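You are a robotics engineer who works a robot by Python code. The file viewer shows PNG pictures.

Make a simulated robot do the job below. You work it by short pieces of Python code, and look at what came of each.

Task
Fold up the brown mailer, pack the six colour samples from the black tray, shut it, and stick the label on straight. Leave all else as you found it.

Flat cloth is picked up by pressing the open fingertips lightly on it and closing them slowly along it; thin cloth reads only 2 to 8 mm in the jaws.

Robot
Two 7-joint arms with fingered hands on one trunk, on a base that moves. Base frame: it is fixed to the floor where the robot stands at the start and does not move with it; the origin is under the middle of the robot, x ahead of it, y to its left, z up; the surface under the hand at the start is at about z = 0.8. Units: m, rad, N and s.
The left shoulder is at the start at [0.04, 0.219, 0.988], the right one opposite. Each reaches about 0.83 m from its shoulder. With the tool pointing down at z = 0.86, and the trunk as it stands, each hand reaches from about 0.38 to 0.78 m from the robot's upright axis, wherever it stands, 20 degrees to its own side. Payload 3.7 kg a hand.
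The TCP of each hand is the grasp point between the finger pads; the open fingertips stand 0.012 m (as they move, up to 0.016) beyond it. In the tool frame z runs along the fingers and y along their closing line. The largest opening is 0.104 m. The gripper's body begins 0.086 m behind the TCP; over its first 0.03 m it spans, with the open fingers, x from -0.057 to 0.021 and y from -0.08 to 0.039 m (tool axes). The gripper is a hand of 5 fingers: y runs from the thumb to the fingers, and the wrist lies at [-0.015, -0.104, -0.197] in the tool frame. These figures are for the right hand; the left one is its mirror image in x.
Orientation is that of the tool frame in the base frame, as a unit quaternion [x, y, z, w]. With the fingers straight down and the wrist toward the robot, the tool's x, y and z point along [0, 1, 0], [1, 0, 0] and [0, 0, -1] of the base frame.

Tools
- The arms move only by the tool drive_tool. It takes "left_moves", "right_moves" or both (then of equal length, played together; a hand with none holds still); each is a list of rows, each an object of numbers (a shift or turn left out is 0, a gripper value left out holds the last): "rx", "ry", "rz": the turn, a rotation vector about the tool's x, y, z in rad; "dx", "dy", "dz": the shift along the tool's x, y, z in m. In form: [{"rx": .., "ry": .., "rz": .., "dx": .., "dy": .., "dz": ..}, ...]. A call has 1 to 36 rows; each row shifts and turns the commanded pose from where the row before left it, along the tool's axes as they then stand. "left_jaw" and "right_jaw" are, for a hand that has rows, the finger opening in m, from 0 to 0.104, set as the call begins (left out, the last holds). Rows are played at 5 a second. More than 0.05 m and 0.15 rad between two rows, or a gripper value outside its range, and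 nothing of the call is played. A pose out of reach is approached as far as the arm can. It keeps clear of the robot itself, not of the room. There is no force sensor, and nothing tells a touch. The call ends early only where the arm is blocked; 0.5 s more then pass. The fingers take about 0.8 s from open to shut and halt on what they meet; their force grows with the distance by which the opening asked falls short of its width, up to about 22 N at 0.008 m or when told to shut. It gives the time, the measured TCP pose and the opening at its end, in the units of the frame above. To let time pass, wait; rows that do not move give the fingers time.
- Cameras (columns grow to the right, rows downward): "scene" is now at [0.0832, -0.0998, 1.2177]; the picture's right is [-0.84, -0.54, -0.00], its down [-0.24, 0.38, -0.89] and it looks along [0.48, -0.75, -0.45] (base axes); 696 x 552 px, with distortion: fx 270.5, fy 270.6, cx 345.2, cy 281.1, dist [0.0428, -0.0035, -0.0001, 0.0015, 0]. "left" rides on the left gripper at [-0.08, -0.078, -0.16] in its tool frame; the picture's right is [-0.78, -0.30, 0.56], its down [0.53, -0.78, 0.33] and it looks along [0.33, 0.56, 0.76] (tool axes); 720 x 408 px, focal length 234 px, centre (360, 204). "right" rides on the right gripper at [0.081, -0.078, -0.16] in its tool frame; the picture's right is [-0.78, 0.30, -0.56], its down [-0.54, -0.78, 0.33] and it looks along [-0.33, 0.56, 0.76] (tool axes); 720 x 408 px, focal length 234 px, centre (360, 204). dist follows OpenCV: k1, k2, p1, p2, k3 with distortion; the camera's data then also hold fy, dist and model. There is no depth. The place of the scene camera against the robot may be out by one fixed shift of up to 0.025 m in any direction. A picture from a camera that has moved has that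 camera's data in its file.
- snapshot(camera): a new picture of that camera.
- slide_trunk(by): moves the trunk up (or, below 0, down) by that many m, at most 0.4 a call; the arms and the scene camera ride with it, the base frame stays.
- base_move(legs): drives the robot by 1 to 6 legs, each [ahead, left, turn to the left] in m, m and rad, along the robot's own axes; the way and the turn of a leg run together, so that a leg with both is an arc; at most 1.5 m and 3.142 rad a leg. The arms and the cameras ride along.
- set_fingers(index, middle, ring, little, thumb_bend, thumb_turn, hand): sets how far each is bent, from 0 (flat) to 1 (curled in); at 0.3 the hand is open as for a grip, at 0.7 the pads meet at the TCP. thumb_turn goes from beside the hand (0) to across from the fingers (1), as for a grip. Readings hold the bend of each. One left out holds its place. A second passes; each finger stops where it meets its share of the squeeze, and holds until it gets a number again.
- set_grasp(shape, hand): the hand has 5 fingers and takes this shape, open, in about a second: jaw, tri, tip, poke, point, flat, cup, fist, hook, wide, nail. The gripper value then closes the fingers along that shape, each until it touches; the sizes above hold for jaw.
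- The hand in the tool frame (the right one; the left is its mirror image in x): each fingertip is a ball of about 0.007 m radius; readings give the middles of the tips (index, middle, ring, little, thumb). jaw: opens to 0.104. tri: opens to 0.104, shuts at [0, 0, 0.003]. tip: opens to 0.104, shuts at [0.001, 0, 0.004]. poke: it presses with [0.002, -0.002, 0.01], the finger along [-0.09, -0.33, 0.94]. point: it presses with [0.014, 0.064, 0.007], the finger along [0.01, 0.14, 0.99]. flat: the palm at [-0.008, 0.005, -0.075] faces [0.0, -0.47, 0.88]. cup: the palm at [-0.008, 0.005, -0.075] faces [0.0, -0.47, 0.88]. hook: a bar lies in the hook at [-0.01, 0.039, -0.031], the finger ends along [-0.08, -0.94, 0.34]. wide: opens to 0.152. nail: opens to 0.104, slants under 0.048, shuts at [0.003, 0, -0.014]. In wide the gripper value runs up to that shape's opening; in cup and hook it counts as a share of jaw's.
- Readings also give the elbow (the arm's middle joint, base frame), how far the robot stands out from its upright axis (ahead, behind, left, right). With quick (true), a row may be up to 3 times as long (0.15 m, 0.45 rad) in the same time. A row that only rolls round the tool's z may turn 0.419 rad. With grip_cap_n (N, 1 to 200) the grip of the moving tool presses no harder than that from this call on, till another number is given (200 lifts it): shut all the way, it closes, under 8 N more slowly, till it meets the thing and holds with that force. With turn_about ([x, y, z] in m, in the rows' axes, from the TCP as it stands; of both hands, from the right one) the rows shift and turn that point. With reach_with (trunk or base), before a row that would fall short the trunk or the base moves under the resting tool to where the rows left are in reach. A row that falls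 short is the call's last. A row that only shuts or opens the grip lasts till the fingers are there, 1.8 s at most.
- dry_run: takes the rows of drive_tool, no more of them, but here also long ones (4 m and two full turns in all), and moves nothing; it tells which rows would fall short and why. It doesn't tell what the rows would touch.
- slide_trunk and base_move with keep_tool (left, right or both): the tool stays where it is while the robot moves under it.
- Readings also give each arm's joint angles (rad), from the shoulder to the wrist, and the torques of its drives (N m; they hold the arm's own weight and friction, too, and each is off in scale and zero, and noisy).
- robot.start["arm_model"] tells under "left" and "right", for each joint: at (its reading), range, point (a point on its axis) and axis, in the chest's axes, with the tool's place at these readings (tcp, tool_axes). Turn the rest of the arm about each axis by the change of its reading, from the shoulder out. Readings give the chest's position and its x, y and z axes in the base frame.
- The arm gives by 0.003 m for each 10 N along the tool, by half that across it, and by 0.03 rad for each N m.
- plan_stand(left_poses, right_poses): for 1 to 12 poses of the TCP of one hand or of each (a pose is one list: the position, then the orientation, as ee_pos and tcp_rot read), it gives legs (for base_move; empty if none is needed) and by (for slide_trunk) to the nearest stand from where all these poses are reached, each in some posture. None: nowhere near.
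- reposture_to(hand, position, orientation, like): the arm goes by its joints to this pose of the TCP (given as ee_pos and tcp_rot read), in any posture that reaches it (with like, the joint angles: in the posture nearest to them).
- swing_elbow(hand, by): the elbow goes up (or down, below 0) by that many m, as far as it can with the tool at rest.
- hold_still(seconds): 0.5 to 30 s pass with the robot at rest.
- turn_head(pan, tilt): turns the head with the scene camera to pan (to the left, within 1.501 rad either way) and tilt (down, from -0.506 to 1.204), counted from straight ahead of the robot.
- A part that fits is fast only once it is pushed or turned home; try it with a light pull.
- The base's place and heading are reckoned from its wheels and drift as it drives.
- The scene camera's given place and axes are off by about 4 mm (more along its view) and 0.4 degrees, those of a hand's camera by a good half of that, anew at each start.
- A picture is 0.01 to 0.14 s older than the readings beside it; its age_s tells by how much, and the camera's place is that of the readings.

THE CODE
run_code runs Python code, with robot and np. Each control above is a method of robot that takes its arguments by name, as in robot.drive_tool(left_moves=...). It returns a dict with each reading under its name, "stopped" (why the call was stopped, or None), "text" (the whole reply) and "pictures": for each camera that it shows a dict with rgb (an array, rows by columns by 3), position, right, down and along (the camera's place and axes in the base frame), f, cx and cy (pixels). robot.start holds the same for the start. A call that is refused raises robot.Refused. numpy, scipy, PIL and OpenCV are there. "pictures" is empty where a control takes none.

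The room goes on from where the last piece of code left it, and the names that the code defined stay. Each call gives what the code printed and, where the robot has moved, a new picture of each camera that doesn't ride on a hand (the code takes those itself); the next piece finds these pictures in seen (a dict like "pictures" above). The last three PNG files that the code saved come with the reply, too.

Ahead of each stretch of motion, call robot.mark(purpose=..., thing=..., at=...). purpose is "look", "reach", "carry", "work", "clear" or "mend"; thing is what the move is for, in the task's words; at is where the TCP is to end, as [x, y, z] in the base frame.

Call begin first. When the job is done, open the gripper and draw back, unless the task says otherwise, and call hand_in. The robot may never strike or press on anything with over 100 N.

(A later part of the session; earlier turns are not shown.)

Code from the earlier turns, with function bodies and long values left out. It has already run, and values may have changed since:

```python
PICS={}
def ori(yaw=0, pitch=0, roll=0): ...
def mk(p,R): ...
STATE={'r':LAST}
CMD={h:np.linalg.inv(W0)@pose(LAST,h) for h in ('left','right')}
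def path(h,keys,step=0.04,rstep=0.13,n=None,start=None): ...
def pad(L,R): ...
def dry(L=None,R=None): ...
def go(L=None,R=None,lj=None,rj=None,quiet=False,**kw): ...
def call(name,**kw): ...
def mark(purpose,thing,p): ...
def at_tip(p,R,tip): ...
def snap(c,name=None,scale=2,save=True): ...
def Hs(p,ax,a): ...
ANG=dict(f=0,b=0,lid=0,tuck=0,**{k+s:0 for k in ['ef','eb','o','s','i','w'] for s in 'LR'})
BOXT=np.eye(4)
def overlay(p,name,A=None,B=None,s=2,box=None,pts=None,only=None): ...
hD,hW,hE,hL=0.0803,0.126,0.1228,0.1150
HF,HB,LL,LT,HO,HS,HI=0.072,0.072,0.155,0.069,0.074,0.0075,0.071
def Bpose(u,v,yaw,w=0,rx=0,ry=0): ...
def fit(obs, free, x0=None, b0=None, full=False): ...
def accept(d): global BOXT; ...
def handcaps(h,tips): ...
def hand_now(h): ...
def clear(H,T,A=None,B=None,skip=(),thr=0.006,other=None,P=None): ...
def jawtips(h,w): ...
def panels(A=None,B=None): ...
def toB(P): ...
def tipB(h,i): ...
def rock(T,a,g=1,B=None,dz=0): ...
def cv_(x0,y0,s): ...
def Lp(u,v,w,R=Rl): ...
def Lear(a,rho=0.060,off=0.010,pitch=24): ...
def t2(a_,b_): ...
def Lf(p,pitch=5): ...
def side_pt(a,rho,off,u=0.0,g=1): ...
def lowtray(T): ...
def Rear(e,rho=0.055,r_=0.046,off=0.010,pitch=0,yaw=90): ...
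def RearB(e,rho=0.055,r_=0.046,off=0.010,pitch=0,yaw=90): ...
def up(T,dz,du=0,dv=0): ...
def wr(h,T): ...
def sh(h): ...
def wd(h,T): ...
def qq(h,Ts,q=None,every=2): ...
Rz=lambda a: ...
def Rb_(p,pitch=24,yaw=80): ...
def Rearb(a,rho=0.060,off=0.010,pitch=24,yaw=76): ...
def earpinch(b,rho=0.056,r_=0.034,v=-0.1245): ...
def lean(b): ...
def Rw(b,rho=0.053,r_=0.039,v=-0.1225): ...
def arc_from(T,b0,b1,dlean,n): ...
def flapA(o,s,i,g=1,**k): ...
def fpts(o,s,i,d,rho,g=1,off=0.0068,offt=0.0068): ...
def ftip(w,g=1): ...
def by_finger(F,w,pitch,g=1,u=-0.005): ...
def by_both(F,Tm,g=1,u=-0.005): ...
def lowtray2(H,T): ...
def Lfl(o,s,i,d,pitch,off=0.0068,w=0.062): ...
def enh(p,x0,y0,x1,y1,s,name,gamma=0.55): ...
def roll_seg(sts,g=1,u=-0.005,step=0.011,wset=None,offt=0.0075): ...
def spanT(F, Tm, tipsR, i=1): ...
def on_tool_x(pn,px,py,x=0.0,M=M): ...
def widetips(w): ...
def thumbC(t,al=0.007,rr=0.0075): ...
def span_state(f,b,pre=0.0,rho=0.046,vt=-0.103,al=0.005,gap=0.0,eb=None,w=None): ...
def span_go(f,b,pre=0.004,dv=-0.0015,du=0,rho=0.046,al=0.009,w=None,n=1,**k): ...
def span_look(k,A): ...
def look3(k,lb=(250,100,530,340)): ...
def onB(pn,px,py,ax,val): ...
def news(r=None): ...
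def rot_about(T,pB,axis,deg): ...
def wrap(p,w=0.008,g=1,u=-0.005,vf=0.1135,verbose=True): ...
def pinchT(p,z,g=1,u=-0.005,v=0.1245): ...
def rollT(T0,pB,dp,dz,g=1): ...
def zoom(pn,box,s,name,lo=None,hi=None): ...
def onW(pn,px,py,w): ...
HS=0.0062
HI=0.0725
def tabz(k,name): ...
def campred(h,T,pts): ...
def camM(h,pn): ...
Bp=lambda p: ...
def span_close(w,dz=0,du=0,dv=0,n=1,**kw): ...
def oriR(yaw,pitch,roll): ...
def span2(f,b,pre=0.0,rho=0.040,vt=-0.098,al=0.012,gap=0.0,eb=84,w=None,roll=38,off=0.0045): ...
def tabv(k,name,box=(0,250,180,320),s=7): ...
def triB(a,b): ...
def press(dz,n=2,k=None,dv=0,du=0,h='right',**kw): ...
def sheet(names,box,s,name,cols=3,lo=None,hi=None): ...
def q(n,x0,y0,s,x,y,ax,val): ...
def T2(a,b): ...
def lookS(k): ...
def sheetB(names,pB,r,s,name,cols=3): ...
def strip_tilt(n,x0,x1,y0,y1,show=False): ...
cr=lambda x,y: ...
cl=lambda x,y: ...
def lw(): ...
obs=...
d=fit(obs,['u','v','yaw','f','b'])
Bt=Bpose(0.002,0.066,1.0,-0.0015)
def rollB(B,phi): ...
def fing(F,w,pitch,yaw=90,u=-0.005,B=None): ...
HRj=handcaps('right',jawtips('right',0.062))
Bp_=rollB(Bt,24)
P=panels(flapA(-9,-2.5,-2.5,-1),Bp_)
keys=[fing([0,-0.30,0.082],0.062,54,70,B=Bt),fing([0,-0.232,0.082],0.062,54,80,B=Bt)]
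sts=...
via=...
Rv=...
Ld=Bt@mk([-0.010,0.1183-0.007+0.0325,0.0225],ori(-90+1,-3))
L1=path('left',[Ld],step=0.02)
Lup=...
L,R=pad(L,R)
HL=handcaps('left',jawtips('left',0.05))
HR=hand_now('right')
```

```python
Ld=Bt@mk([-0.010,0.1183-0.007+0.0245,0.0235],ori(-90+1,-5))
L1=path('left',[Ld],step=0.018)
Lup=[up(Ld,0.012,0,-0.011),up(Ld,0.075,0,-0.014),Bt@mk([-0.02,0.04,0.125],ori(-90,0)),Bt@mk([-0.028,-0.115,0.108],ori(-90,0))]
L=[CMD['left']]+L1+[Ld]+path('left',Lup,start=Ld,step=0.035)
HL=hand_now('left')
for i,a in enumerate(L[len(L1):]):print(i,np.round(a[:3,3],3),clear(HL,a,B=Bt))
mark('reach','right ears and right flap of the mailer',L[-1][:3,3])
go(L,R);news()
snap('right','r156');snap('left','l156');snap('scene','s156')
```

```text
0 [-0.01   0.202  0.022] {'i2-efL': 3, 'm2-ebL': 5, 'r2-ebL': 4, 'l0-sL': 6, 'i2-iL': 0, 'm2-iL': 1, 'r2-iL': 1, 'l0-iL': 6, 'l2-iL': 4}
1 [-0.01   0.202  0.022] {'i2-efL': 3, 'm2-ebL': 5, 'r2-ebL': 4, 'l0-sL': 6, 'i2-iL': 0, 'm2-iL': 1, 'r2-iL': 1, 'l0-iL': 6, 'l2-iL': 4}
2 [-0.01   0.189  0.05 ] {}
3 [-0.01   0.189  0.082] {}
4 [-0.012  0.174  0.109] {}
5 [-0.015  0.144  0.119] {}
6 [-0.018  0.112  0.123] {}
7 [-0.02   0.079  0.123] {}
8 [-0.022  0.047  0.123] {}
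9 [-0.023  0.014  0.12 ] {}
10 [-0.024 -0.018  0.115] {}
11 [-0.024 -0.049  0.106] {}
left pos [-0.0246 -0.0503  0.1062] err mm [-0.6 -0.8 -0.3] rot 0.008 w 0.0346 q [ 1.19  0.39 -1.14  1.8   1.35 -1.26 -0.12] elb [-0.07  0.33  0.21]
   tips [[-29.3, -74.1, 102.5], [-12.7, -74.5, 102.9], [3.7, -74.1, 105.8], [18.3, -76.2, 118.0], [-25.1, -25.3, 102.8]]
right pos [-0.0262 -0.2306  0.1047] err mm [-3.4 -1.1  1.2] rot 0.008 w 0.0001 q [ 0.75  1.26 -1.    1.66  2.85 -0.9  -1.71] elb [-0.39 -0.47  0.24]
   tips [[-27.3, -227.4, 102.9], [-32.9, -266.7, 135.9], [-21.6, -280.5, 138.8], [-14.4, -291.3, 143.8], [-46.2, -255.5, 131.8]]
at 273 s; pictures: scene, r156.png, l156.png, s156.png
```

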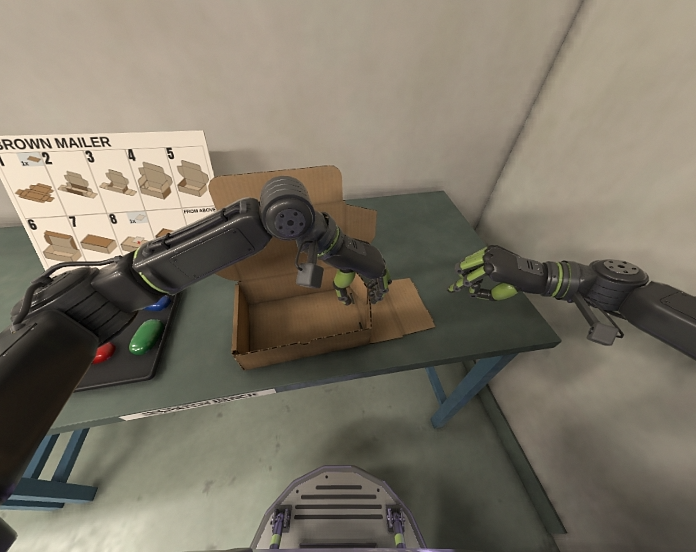

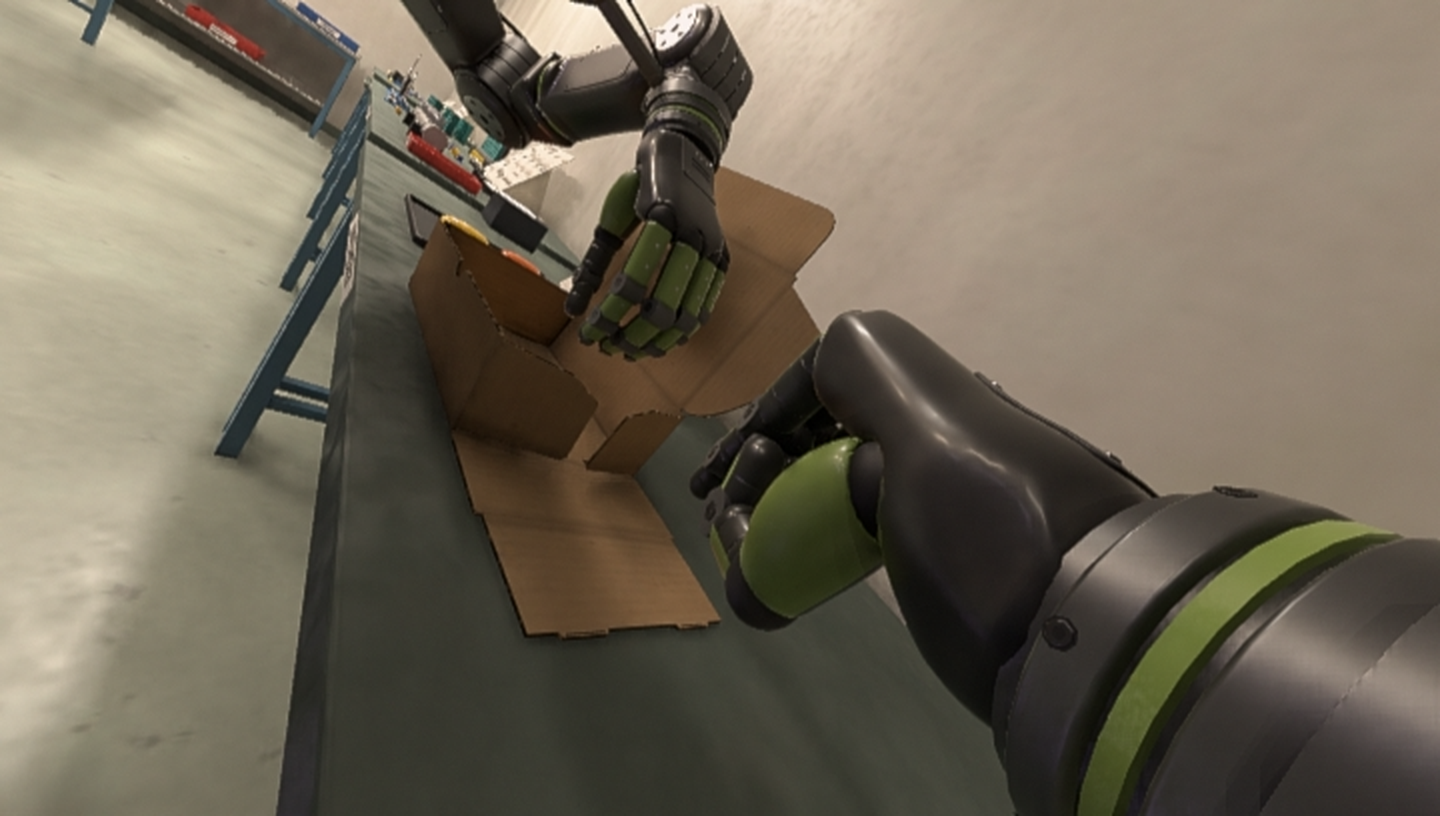

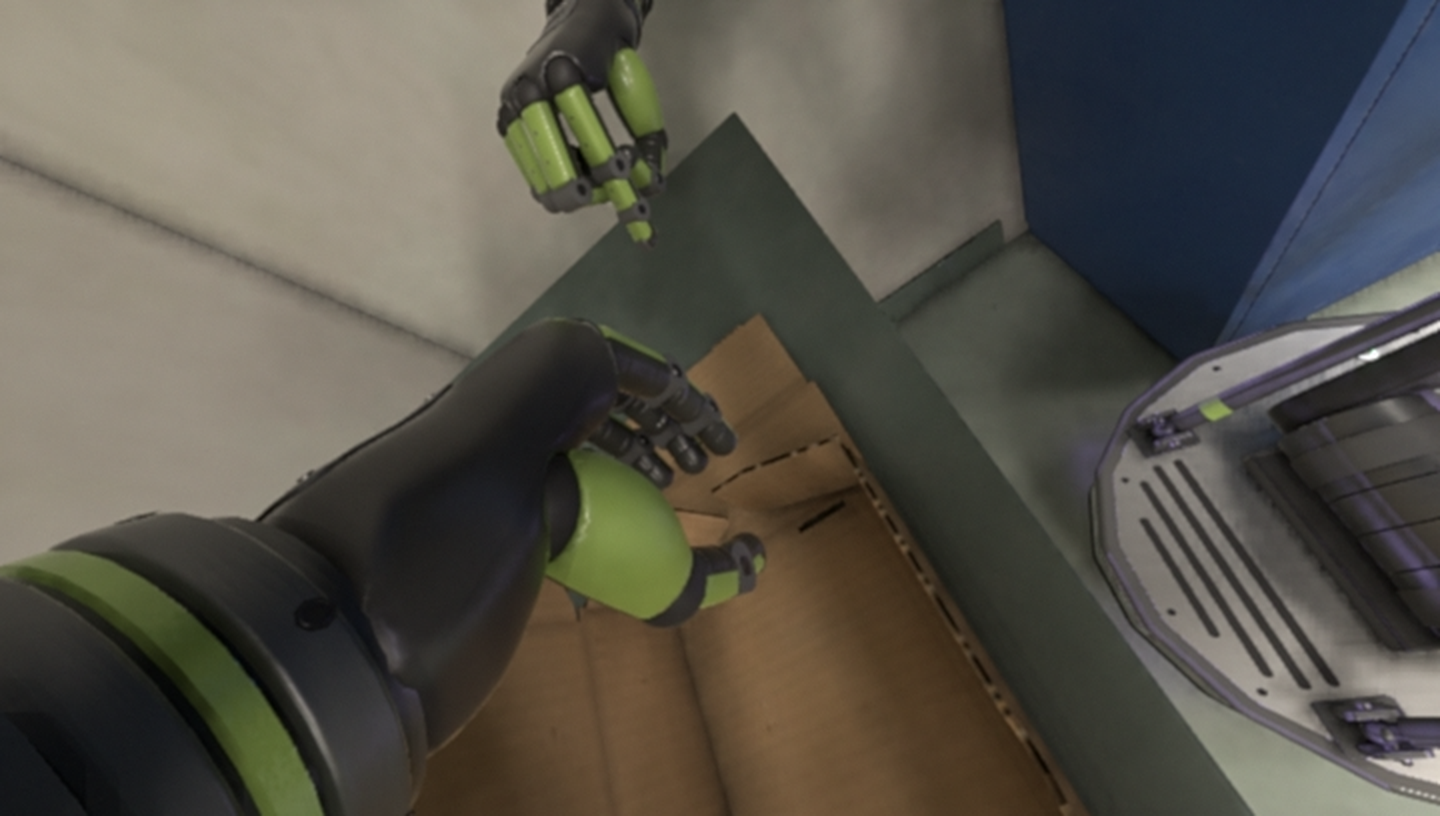

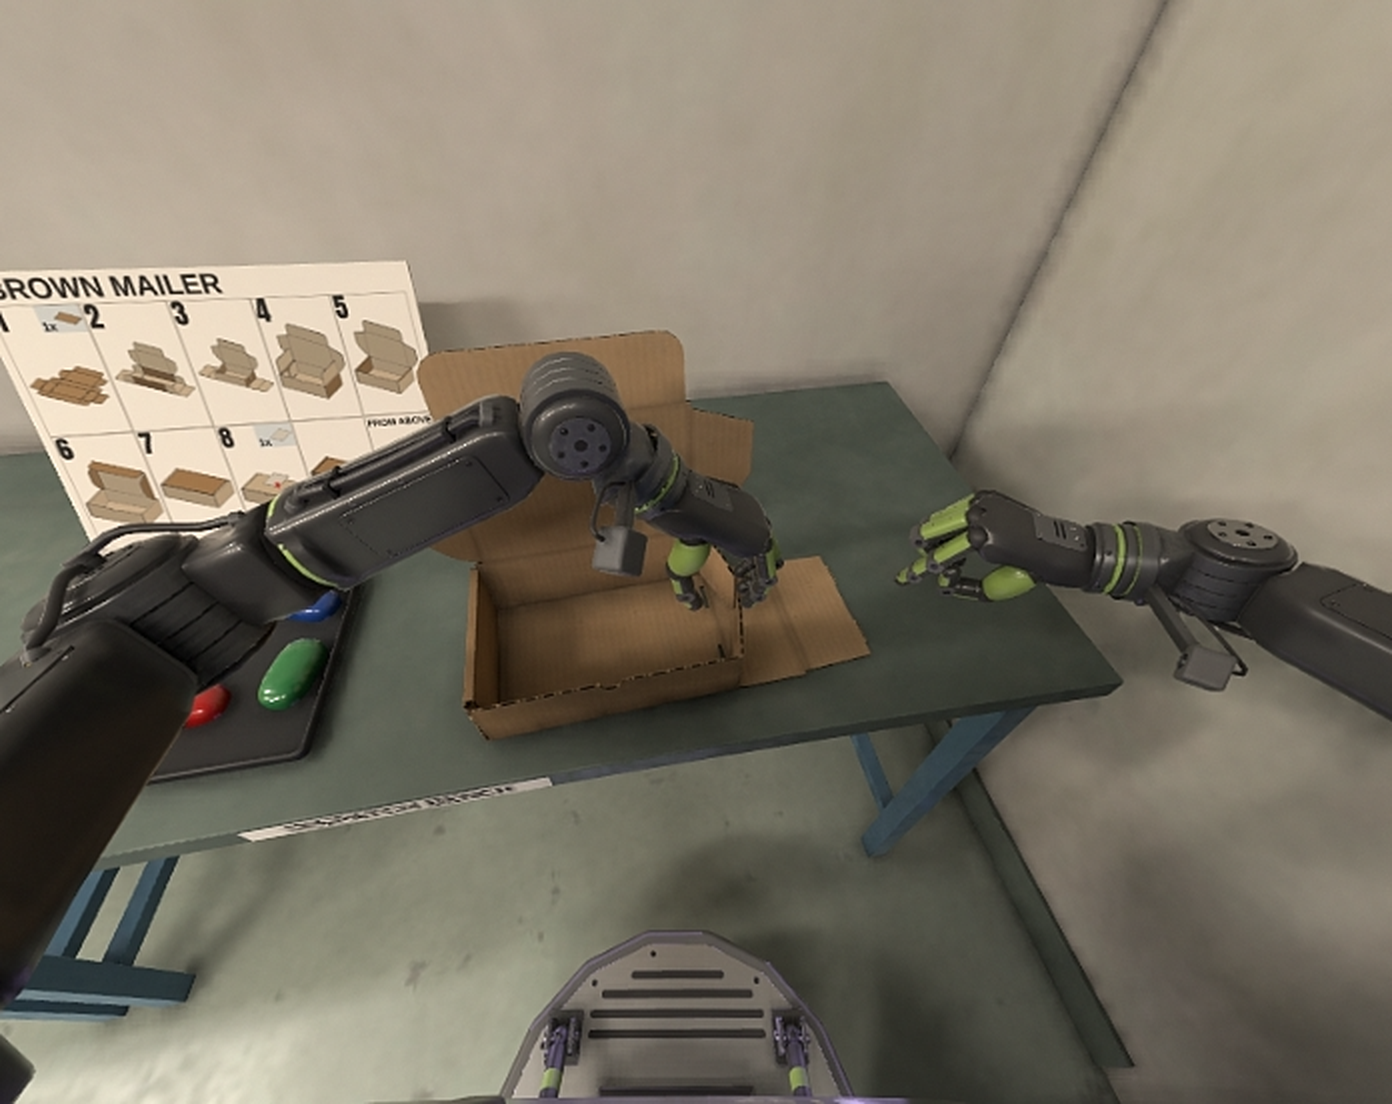

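```python
v3=-(hW+HO+HS+HI)
obs=[('r156','iR',(-0.0737,v3,0.003),526,634),('r156','iR',(0.0737,v3,0.003),718,622),('r156','oR',(-hD,-hW-HO),474,512),('r156','base',(-hD,-hW),453,432),
('r156','efR',(-hD-0.003,-hE-0.075),566,457),('r156','efR',(-hD-0.054,-hE-0.075),597,402),('r156','ebR',(hD+0.003,-hE-0.075),587,468),('r156','ebR',(hD+0.054,-hE-0.075),626,418),
('l156','iR',(-0.0737,v3,0.003),760,314),('l156','oR',(-hD,-hW-HO,0.003),814,381),('l156','f',(-hD-HF,-hE),840,437),('l156','efR',(-hD-0.054,-hE-0.075),713,490),('l156','f',((-hD-HF,hE),(-hD-HF,-hE)),1048,770),
('s156','base',(-hD,hW+0.0015,0),488,739),('s156','iR',(-0.0737,v3),870,655),('s156','iR',(0.0737,v3),819,557)]
d=fit(obs,['u','v','yaw','f','b','efR','ebR'],b0=[0.002,0.066,1,-0.0015,0,0]);accept(d)
overlay(PICS['r156'],'a',s=4,box=(180,80,440,340));overlay(PICS['l156'],'b')
zoom('s156',(220,270,300,380),9,'c')
```

```text
{'u': 0.0086, 'v': 0.0682, 'yaw': 4.2742, 'f': 83.072, 'b': 84.1699, 'efR': 74.9317, 'ebR': 73.9963} res [-0.5  2.1  1.8  1.2 -0.3  1.4 -1.1  1.3 -0.9  1.8 -0.1  0.7 -1.4  0.2
  1.   0.1 -0.1  1.2 -0.2  2.6  2.6  1.4 -0.1  1.  -0.5 -1.  -0.4  0.2
 -0.9  0.3 -1. ]
at 273 s; pictures: a.png, b.png, c.png
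```

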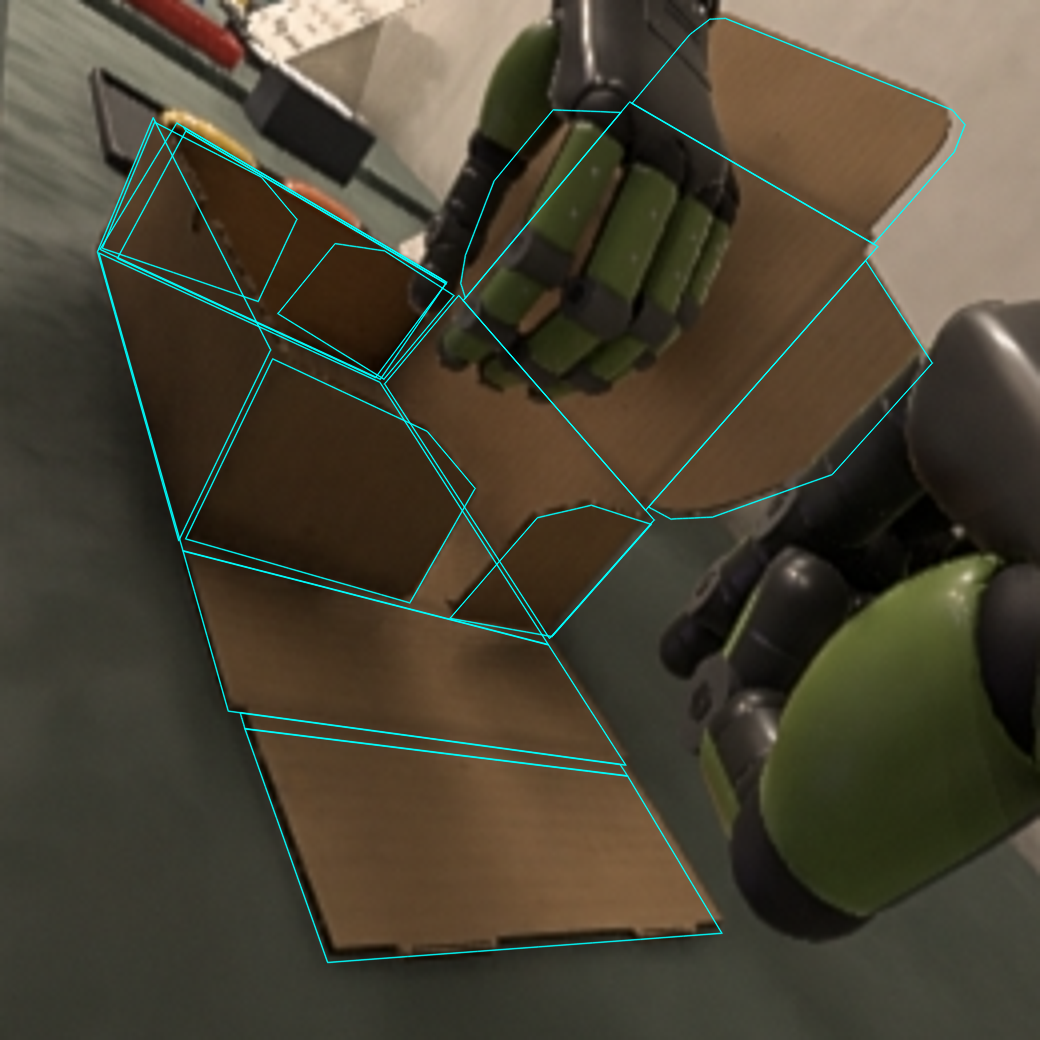

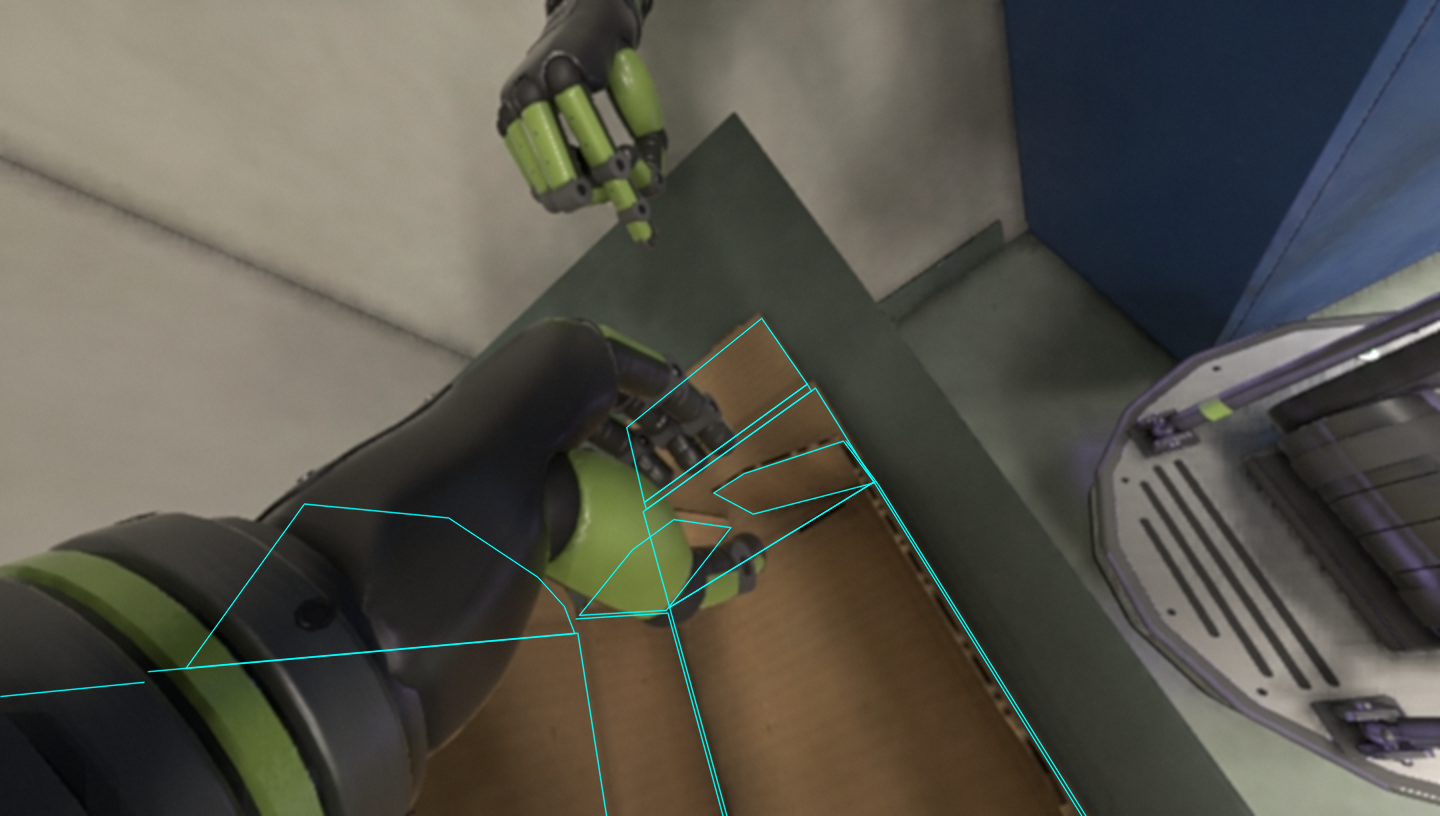

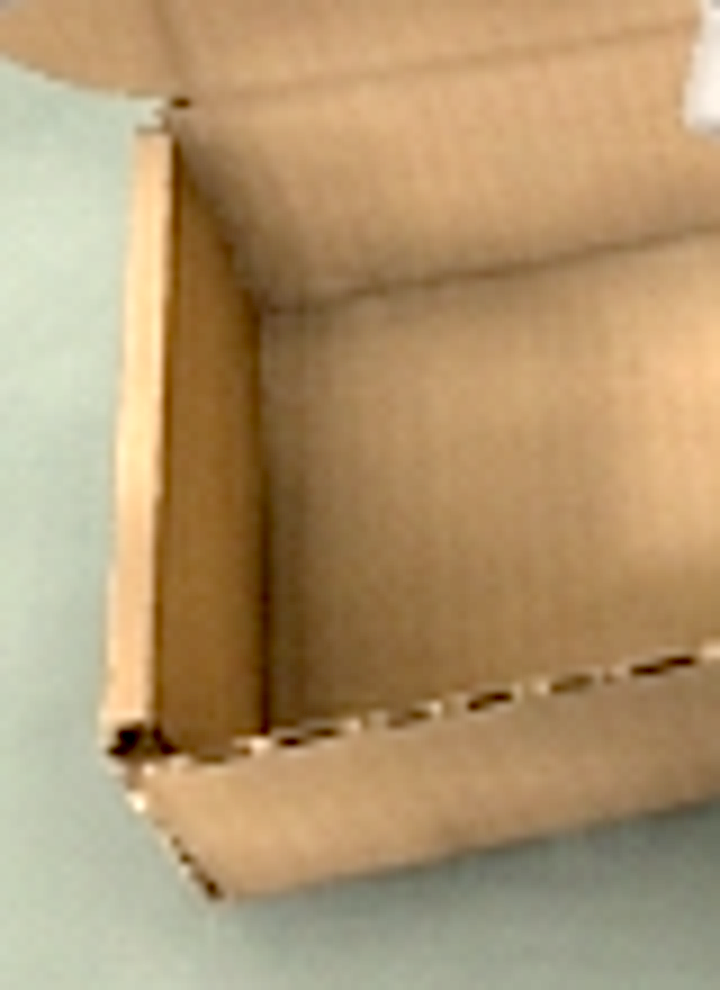

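```python
obs2=[o for o in obs if o[1] not in('efR','ebR')]+[o for o in obs if o[1] in('efR','ebR') and abs(o[2][0])>0.1]
d=fit(obs2,['u','v','yaw','efR','ebR'],x0=dict(f=86.5,b=87));accept(d);ANG.update(f=86.5,b=87)
Le=BOXT@mk([-0.029,-0.131,0.037],ori(-90,0))
L=path('left',[BOXT@mk([-0.029,-0.131,0.085],ori(-90,0)),Le],step=0.025)
Rr=fing([0,-0.312,0.084],0.062,54,74)
R=path('right',[Rr],n=len(L))
HL=handcaps('left',jawtips('left',0.052))
for a,b in zip(*pad(L,R)):print(clear(HL,a,thr=0.012,other=(HRj,b)),clear(HRj,b,thr=0.015))
mark('reach','right ears of the mailer',Le[:3,3])
call('set_grasp',shape='jaw',hand='right')
go(L,R,lj=0.052,rj=0.062);news()
snap('right','r157');snap('left','l157')
print([np.round(tipB('left',i)*1e3,1) for i in range(5)])
```

```text
{'u': 0.0053, 'v': 0.0684, 'yaw': 4.8906, 'efR': 73.5216, 'ebR': 72.1209} res [-0.7  2.4  1.1  0.4 -1.3  1.5 -2.6  1.1 -0.1  1.   0.3  1.9 -0.1  2.3
  0.8 -0.9  1.8  0.3 -0.8 -0.2 -0.8 -0.6  3.8 -1.8  1.7  0.6  1.3]
{} {}
{} {}
{'m2-efR': 11} {}
{'m2-efR': 11, 'l1-ebR': 11, 'l2-ebR': 11} {'t2-table': 14}
left pos [-0.0123 -0.0652  0.0354] err mm [ 0.1 -0.6 -0.1] rot 0.007 w 0.049 q [ 1.09  0.35 -1.23  1.71  1.21 -1.13 -0.12] elb [-0.08  0.32  0.18]
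   tips [[-16.2, -99.2, 31.4], [2.3, -97.2, 30.9], [18.4, -95.4, 34.5], [31.8, -96.8, 48.1], [-15.7, -31.1, 32.2]]
right pos [ 0.0198 -0.2667  0.0538] err mm [-2.2  1.4 -0.1] rot 0.004 w 0.0617 q [ 0.8   0.78 -0.79  0.83  2.64 -1.62 -1.8 ] elb [-0.28 -0.4   0.16]
   tips [[18.5, -241.2, 81.4], [35.0, -243.1, 82.1], [50.1, -249.3, 85.1], [63.5, -260.8, 94.5], [16.9, -285.5, 20.6]]
[array([ -35.8, -165.1,   32.9]), array([ -17.2, -164.7,   32.4]), array([  -1. , -164.3,   36. ]), array([  12.3, -166.8,   49.6]), array([-29.4, -97.3,  33.7])]
at 276 s; pictures: scene, r157.png, l157.png
```

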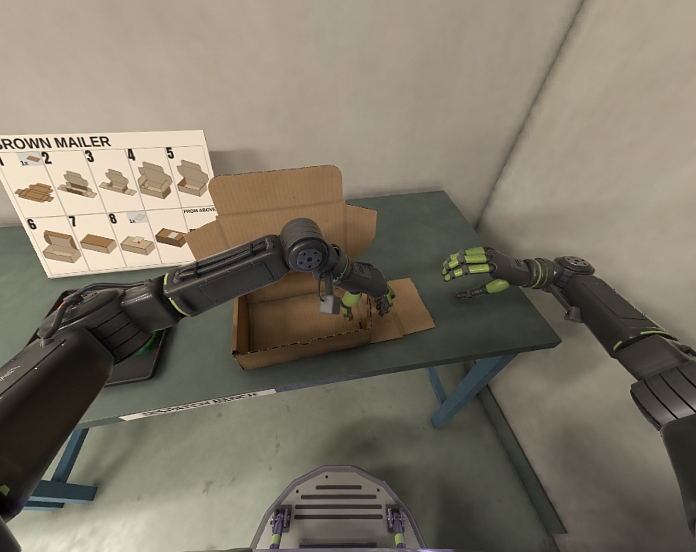

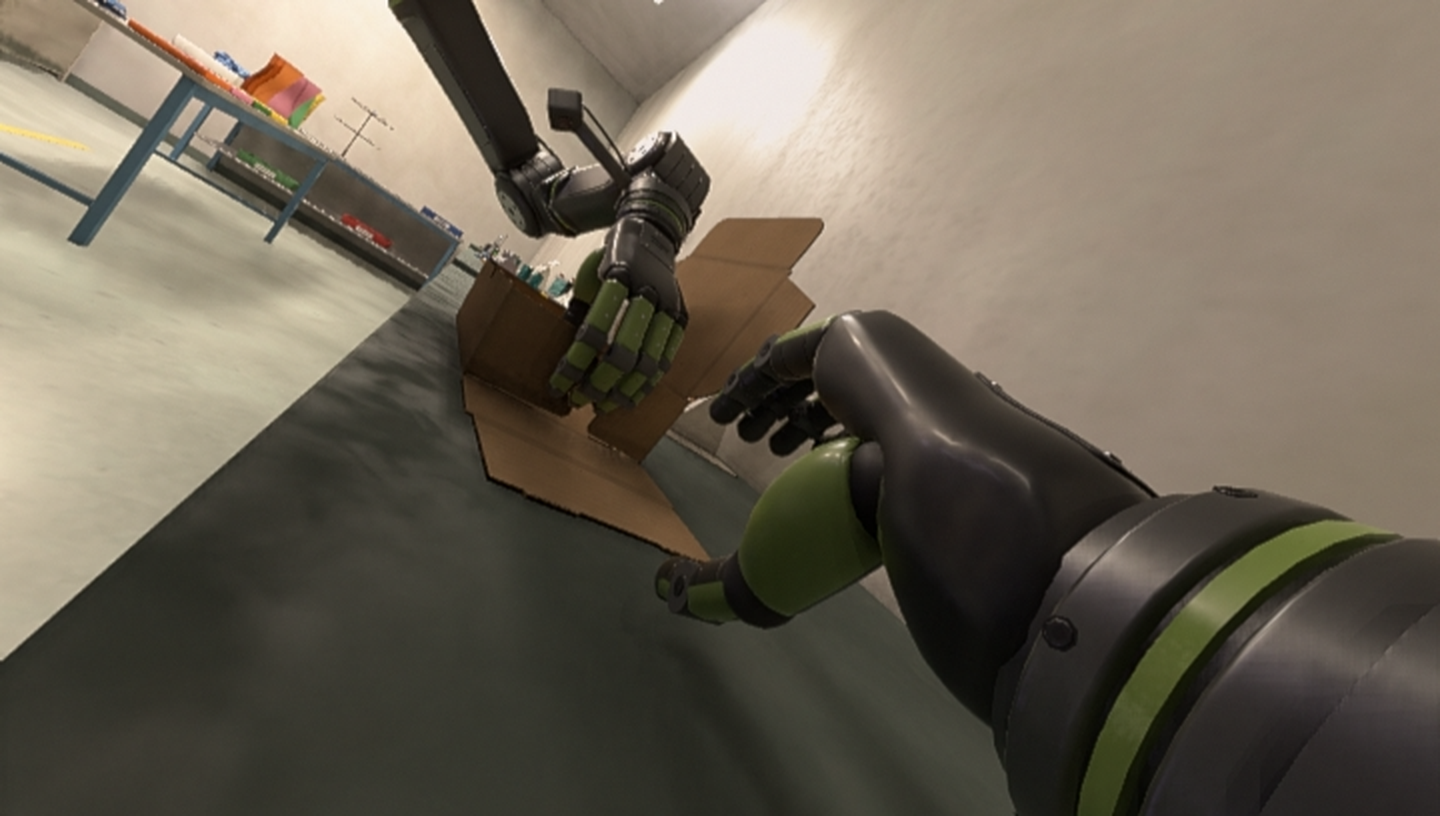

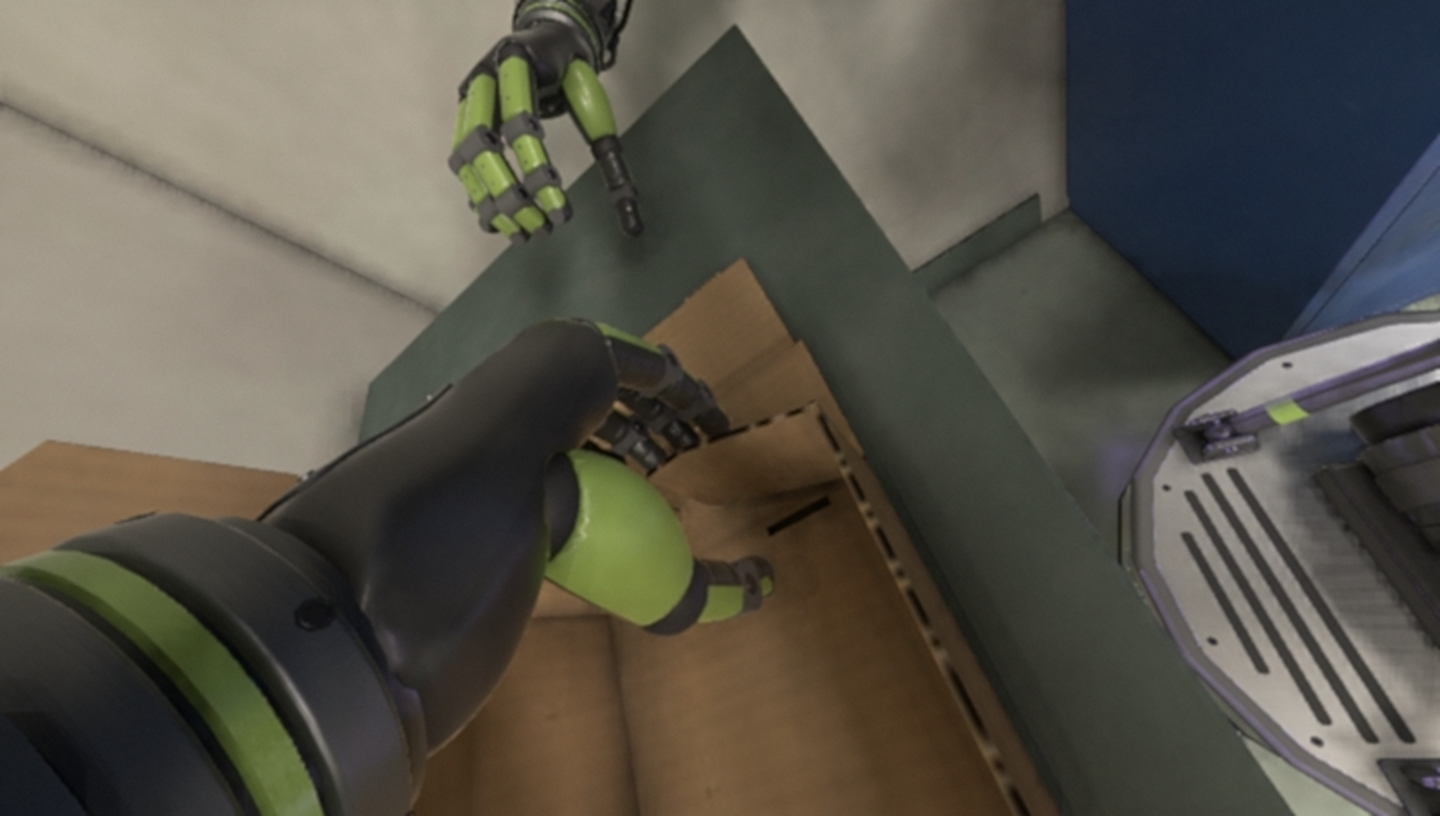

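```python
Lg=BOXT@mk([-0.029,-0.119,0.037],ori(-90,0))
mark('work','right ears of the mailer',Lg[:3,3])
go(L=path('left',[Lg],n=3)+[Lg]*2,lj=0.0,grip_cap_n=10);news()
snap('right','r158',save=False);snap('left','l158',save=False)
print([np.round(tipB('left',i)*1e3,1) for i in range(5)])
overlay(PICS['r158'],'a',A=dict(efR=90,ebR=90),s=5,box=(215,100,415,290));overlay(PICS['l158'],'b',A=dict(efR=90,ebR=90),s=4,box=(240,100,520,360))
```

```text
left pos [-0.0134 -0.0526  0.0361] err mm [0.  0.1 0.6] rot 0.007 w 0.0051 q [ 1.08  0.39 -1.22  1.74  1.22 -1.13 -0.13] elb [-0.08  0.34  0.18]
   tips [[-19.4, -63.2, 32.8], [-1.3, -62.1, 30.8], [15.4, -60.3, 35.3], [31.2, -71.5, 48.7], [-14.4, -41.0, 33.1]]
[array([ -35.8, -129. ,   34.3]), array([ -17.7, -129.5,   32.3]), array([  -0.9, -129. ,   36.8]), array([  13.8, -141.5,   50.2]), array([ -28.9, -107.3,   34.6])]
at 278 s; pictures: scene, a.png, b.png
```

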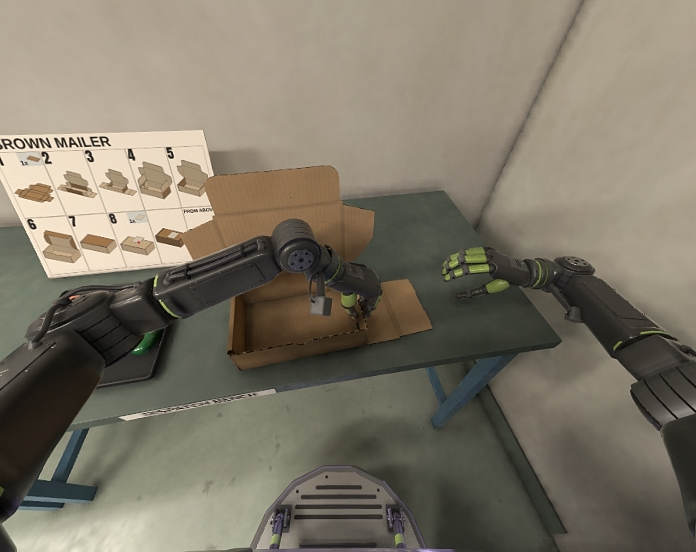

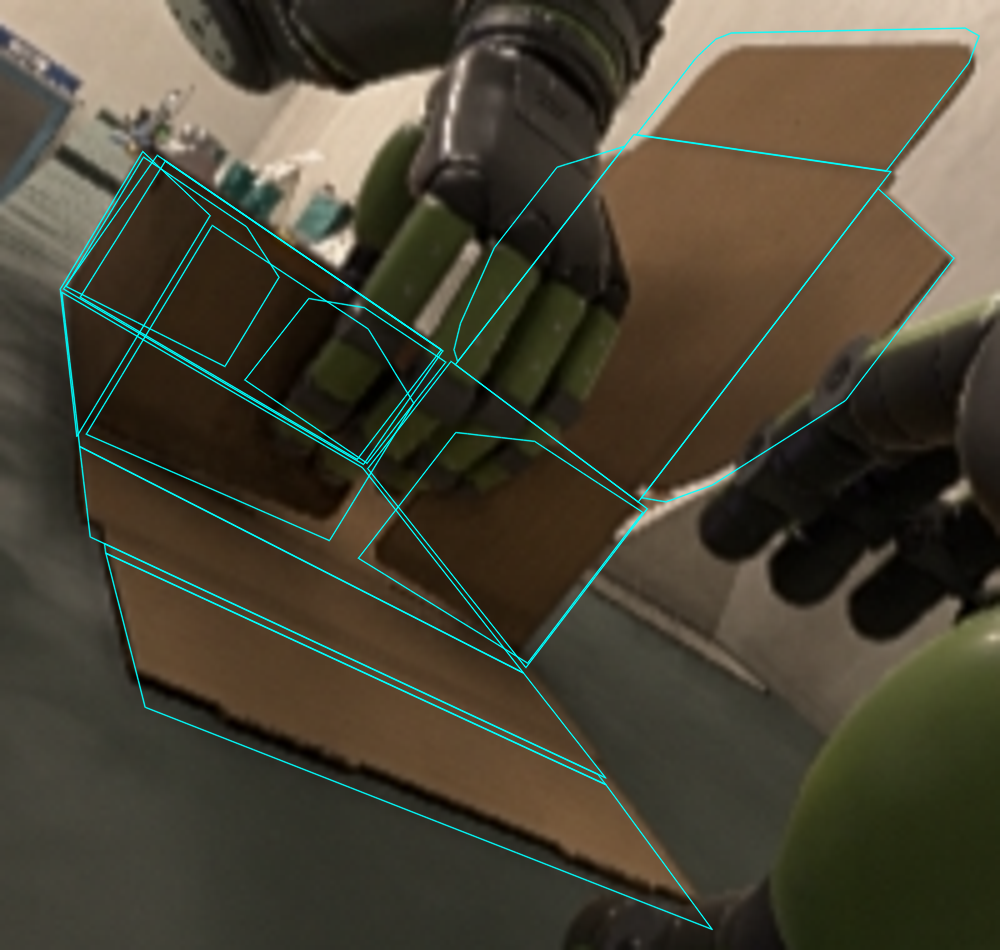

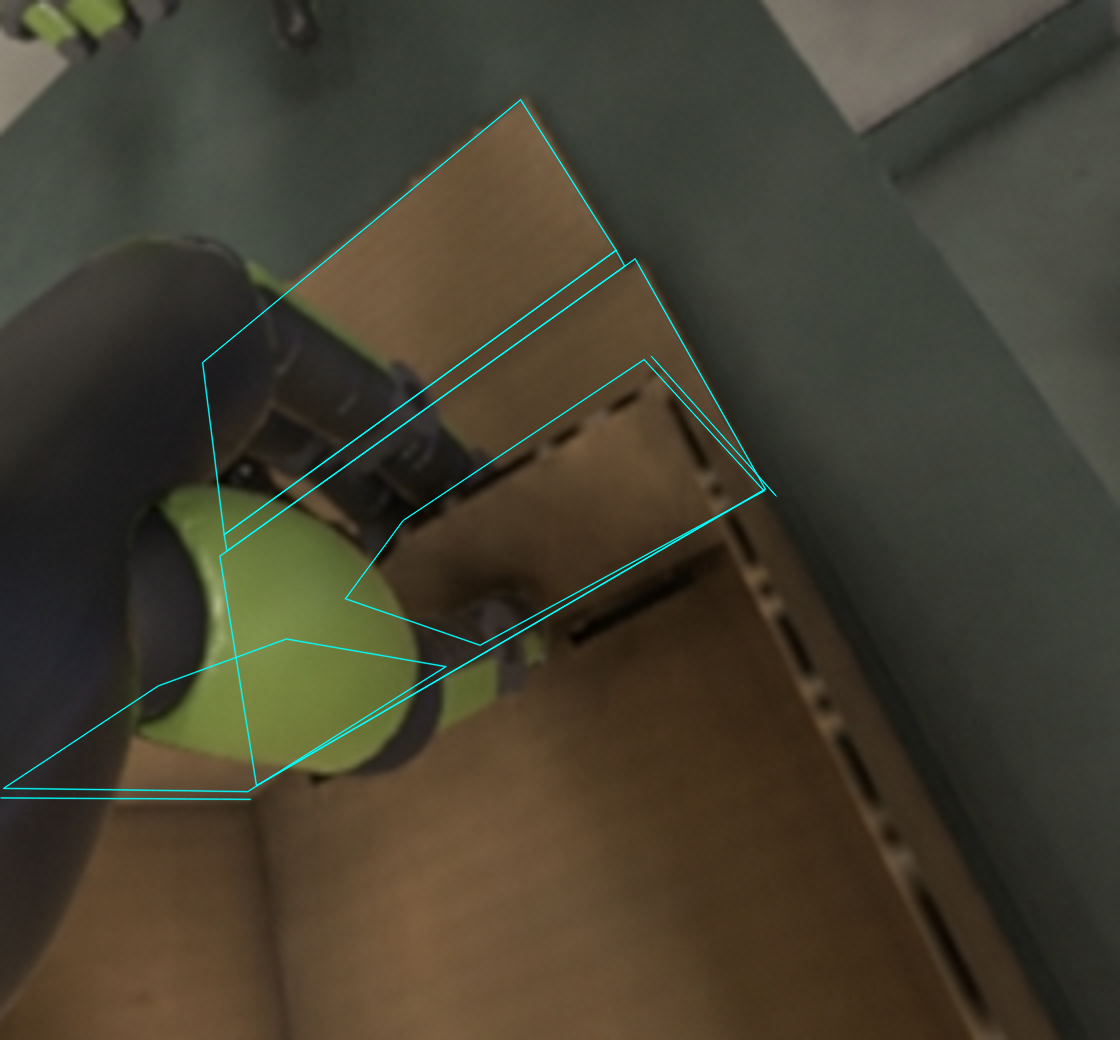

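```python
ca=cv_(215,100,5);cb=cv_(240,100,4)
obs=[('r158','iR',(-0.0737,v3,0.003),*ca(130,668)),('r158','iR',(0.0737,v3,0.003),*ca(690,897)),('r158','base',(-hD,-hW),*ca(78,432)),('r158','base',(hD,-hW),*ca(528,660)),
('l158','iR',(-0.0737,v3,0.003),*cb(527,97)),('l158','oR',(-hD,-hW-HO,0.003),*cb(640,258)),('l158','f',(-hD-HF,-hE),*cb(660,378)),('l158','f',((-hD-HF,hE),(-hD-HF,-hE)),*cb(985,1015))]
d=fit(obs,['u','v','yaw']);accept(d);ANG.update(efR=90,ebR=79)
Lg=CMD['left'].copy();B0=BOXT.copy()
Lroll=lambda phi:rollB(B0,phi)@np.linalg.inv(B0)@Lg
L=[Lroll(p) for p in (2,5,9,13,17,21,24)]
qq('left',L,every=3);dry(L=L)
mark('work','right end of the mailer',L[-1][:3,3])
go(L=L);news()
snap('right','r159',save=False);snap('left','l159',save=False)
A_=flapA(-9,-2.5,-2.5,-1)
overlay(PICS['r159'],'a',A=A_,B=rollB(B0,24),s=4,box=(180,40,460,300));overlay(PICS['l159'],'b',A=A_,B=rollB(B0,24))
```

```text
{'u': 0.0071, 'v': 0.0723, 'yaw': 3.7861} res [-0.3  2.   2.1  3.3 -0.4  1.4 -1.8  1.6  0.8  0.4  1.2  1.7  1.3  0.6
 -0.3]
0 [-0.014 -0.051  0.044] wd 0.42 [ 1.08  0.4  -1.2   1.76  1.23 -1.12 -0.13]  margin 0.76
3 [-0.014 -0.038  0.091] wd 0.392 [ 1.04  0.53 -1.09  1.88  1.33 -1.01 -0.18]  margin 0.63
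6 [-0.016 -0.016  0.134] wd 0.369 [ 0.97  0.66 -0.96  1.98  1.47 -0.89 -0.28]  margin 0.53
every row is in reach
left fingertips at the last pose, as now bent (base frame): [[0.353, -0.58, 0.936], [0.37, -0.584, 0.936], [0.387, -0.581, 0.938], [0.403, -0.579, 0.949], [0.361, -0.568, 0.932]]
left pos [-0.0138 -0.0143  0.1345] err mm [2.  1.7 0.2] rot 0.007 w 0.0018 q [ 0.97  0.67 -0.97  1.98  1.48 -0.88 -0.29] elb [-0.12  0.42  0.18]
   tips [[-18.1, -21.4, 134.2], [-1.6, -20.7, 134.4], [15.0, -13.4, 135.1], [29.0, -9.7, 147.4], [-14.5, -8.4, 130.2]]
at 280 s; pictures: scene, a.png, b.png
```

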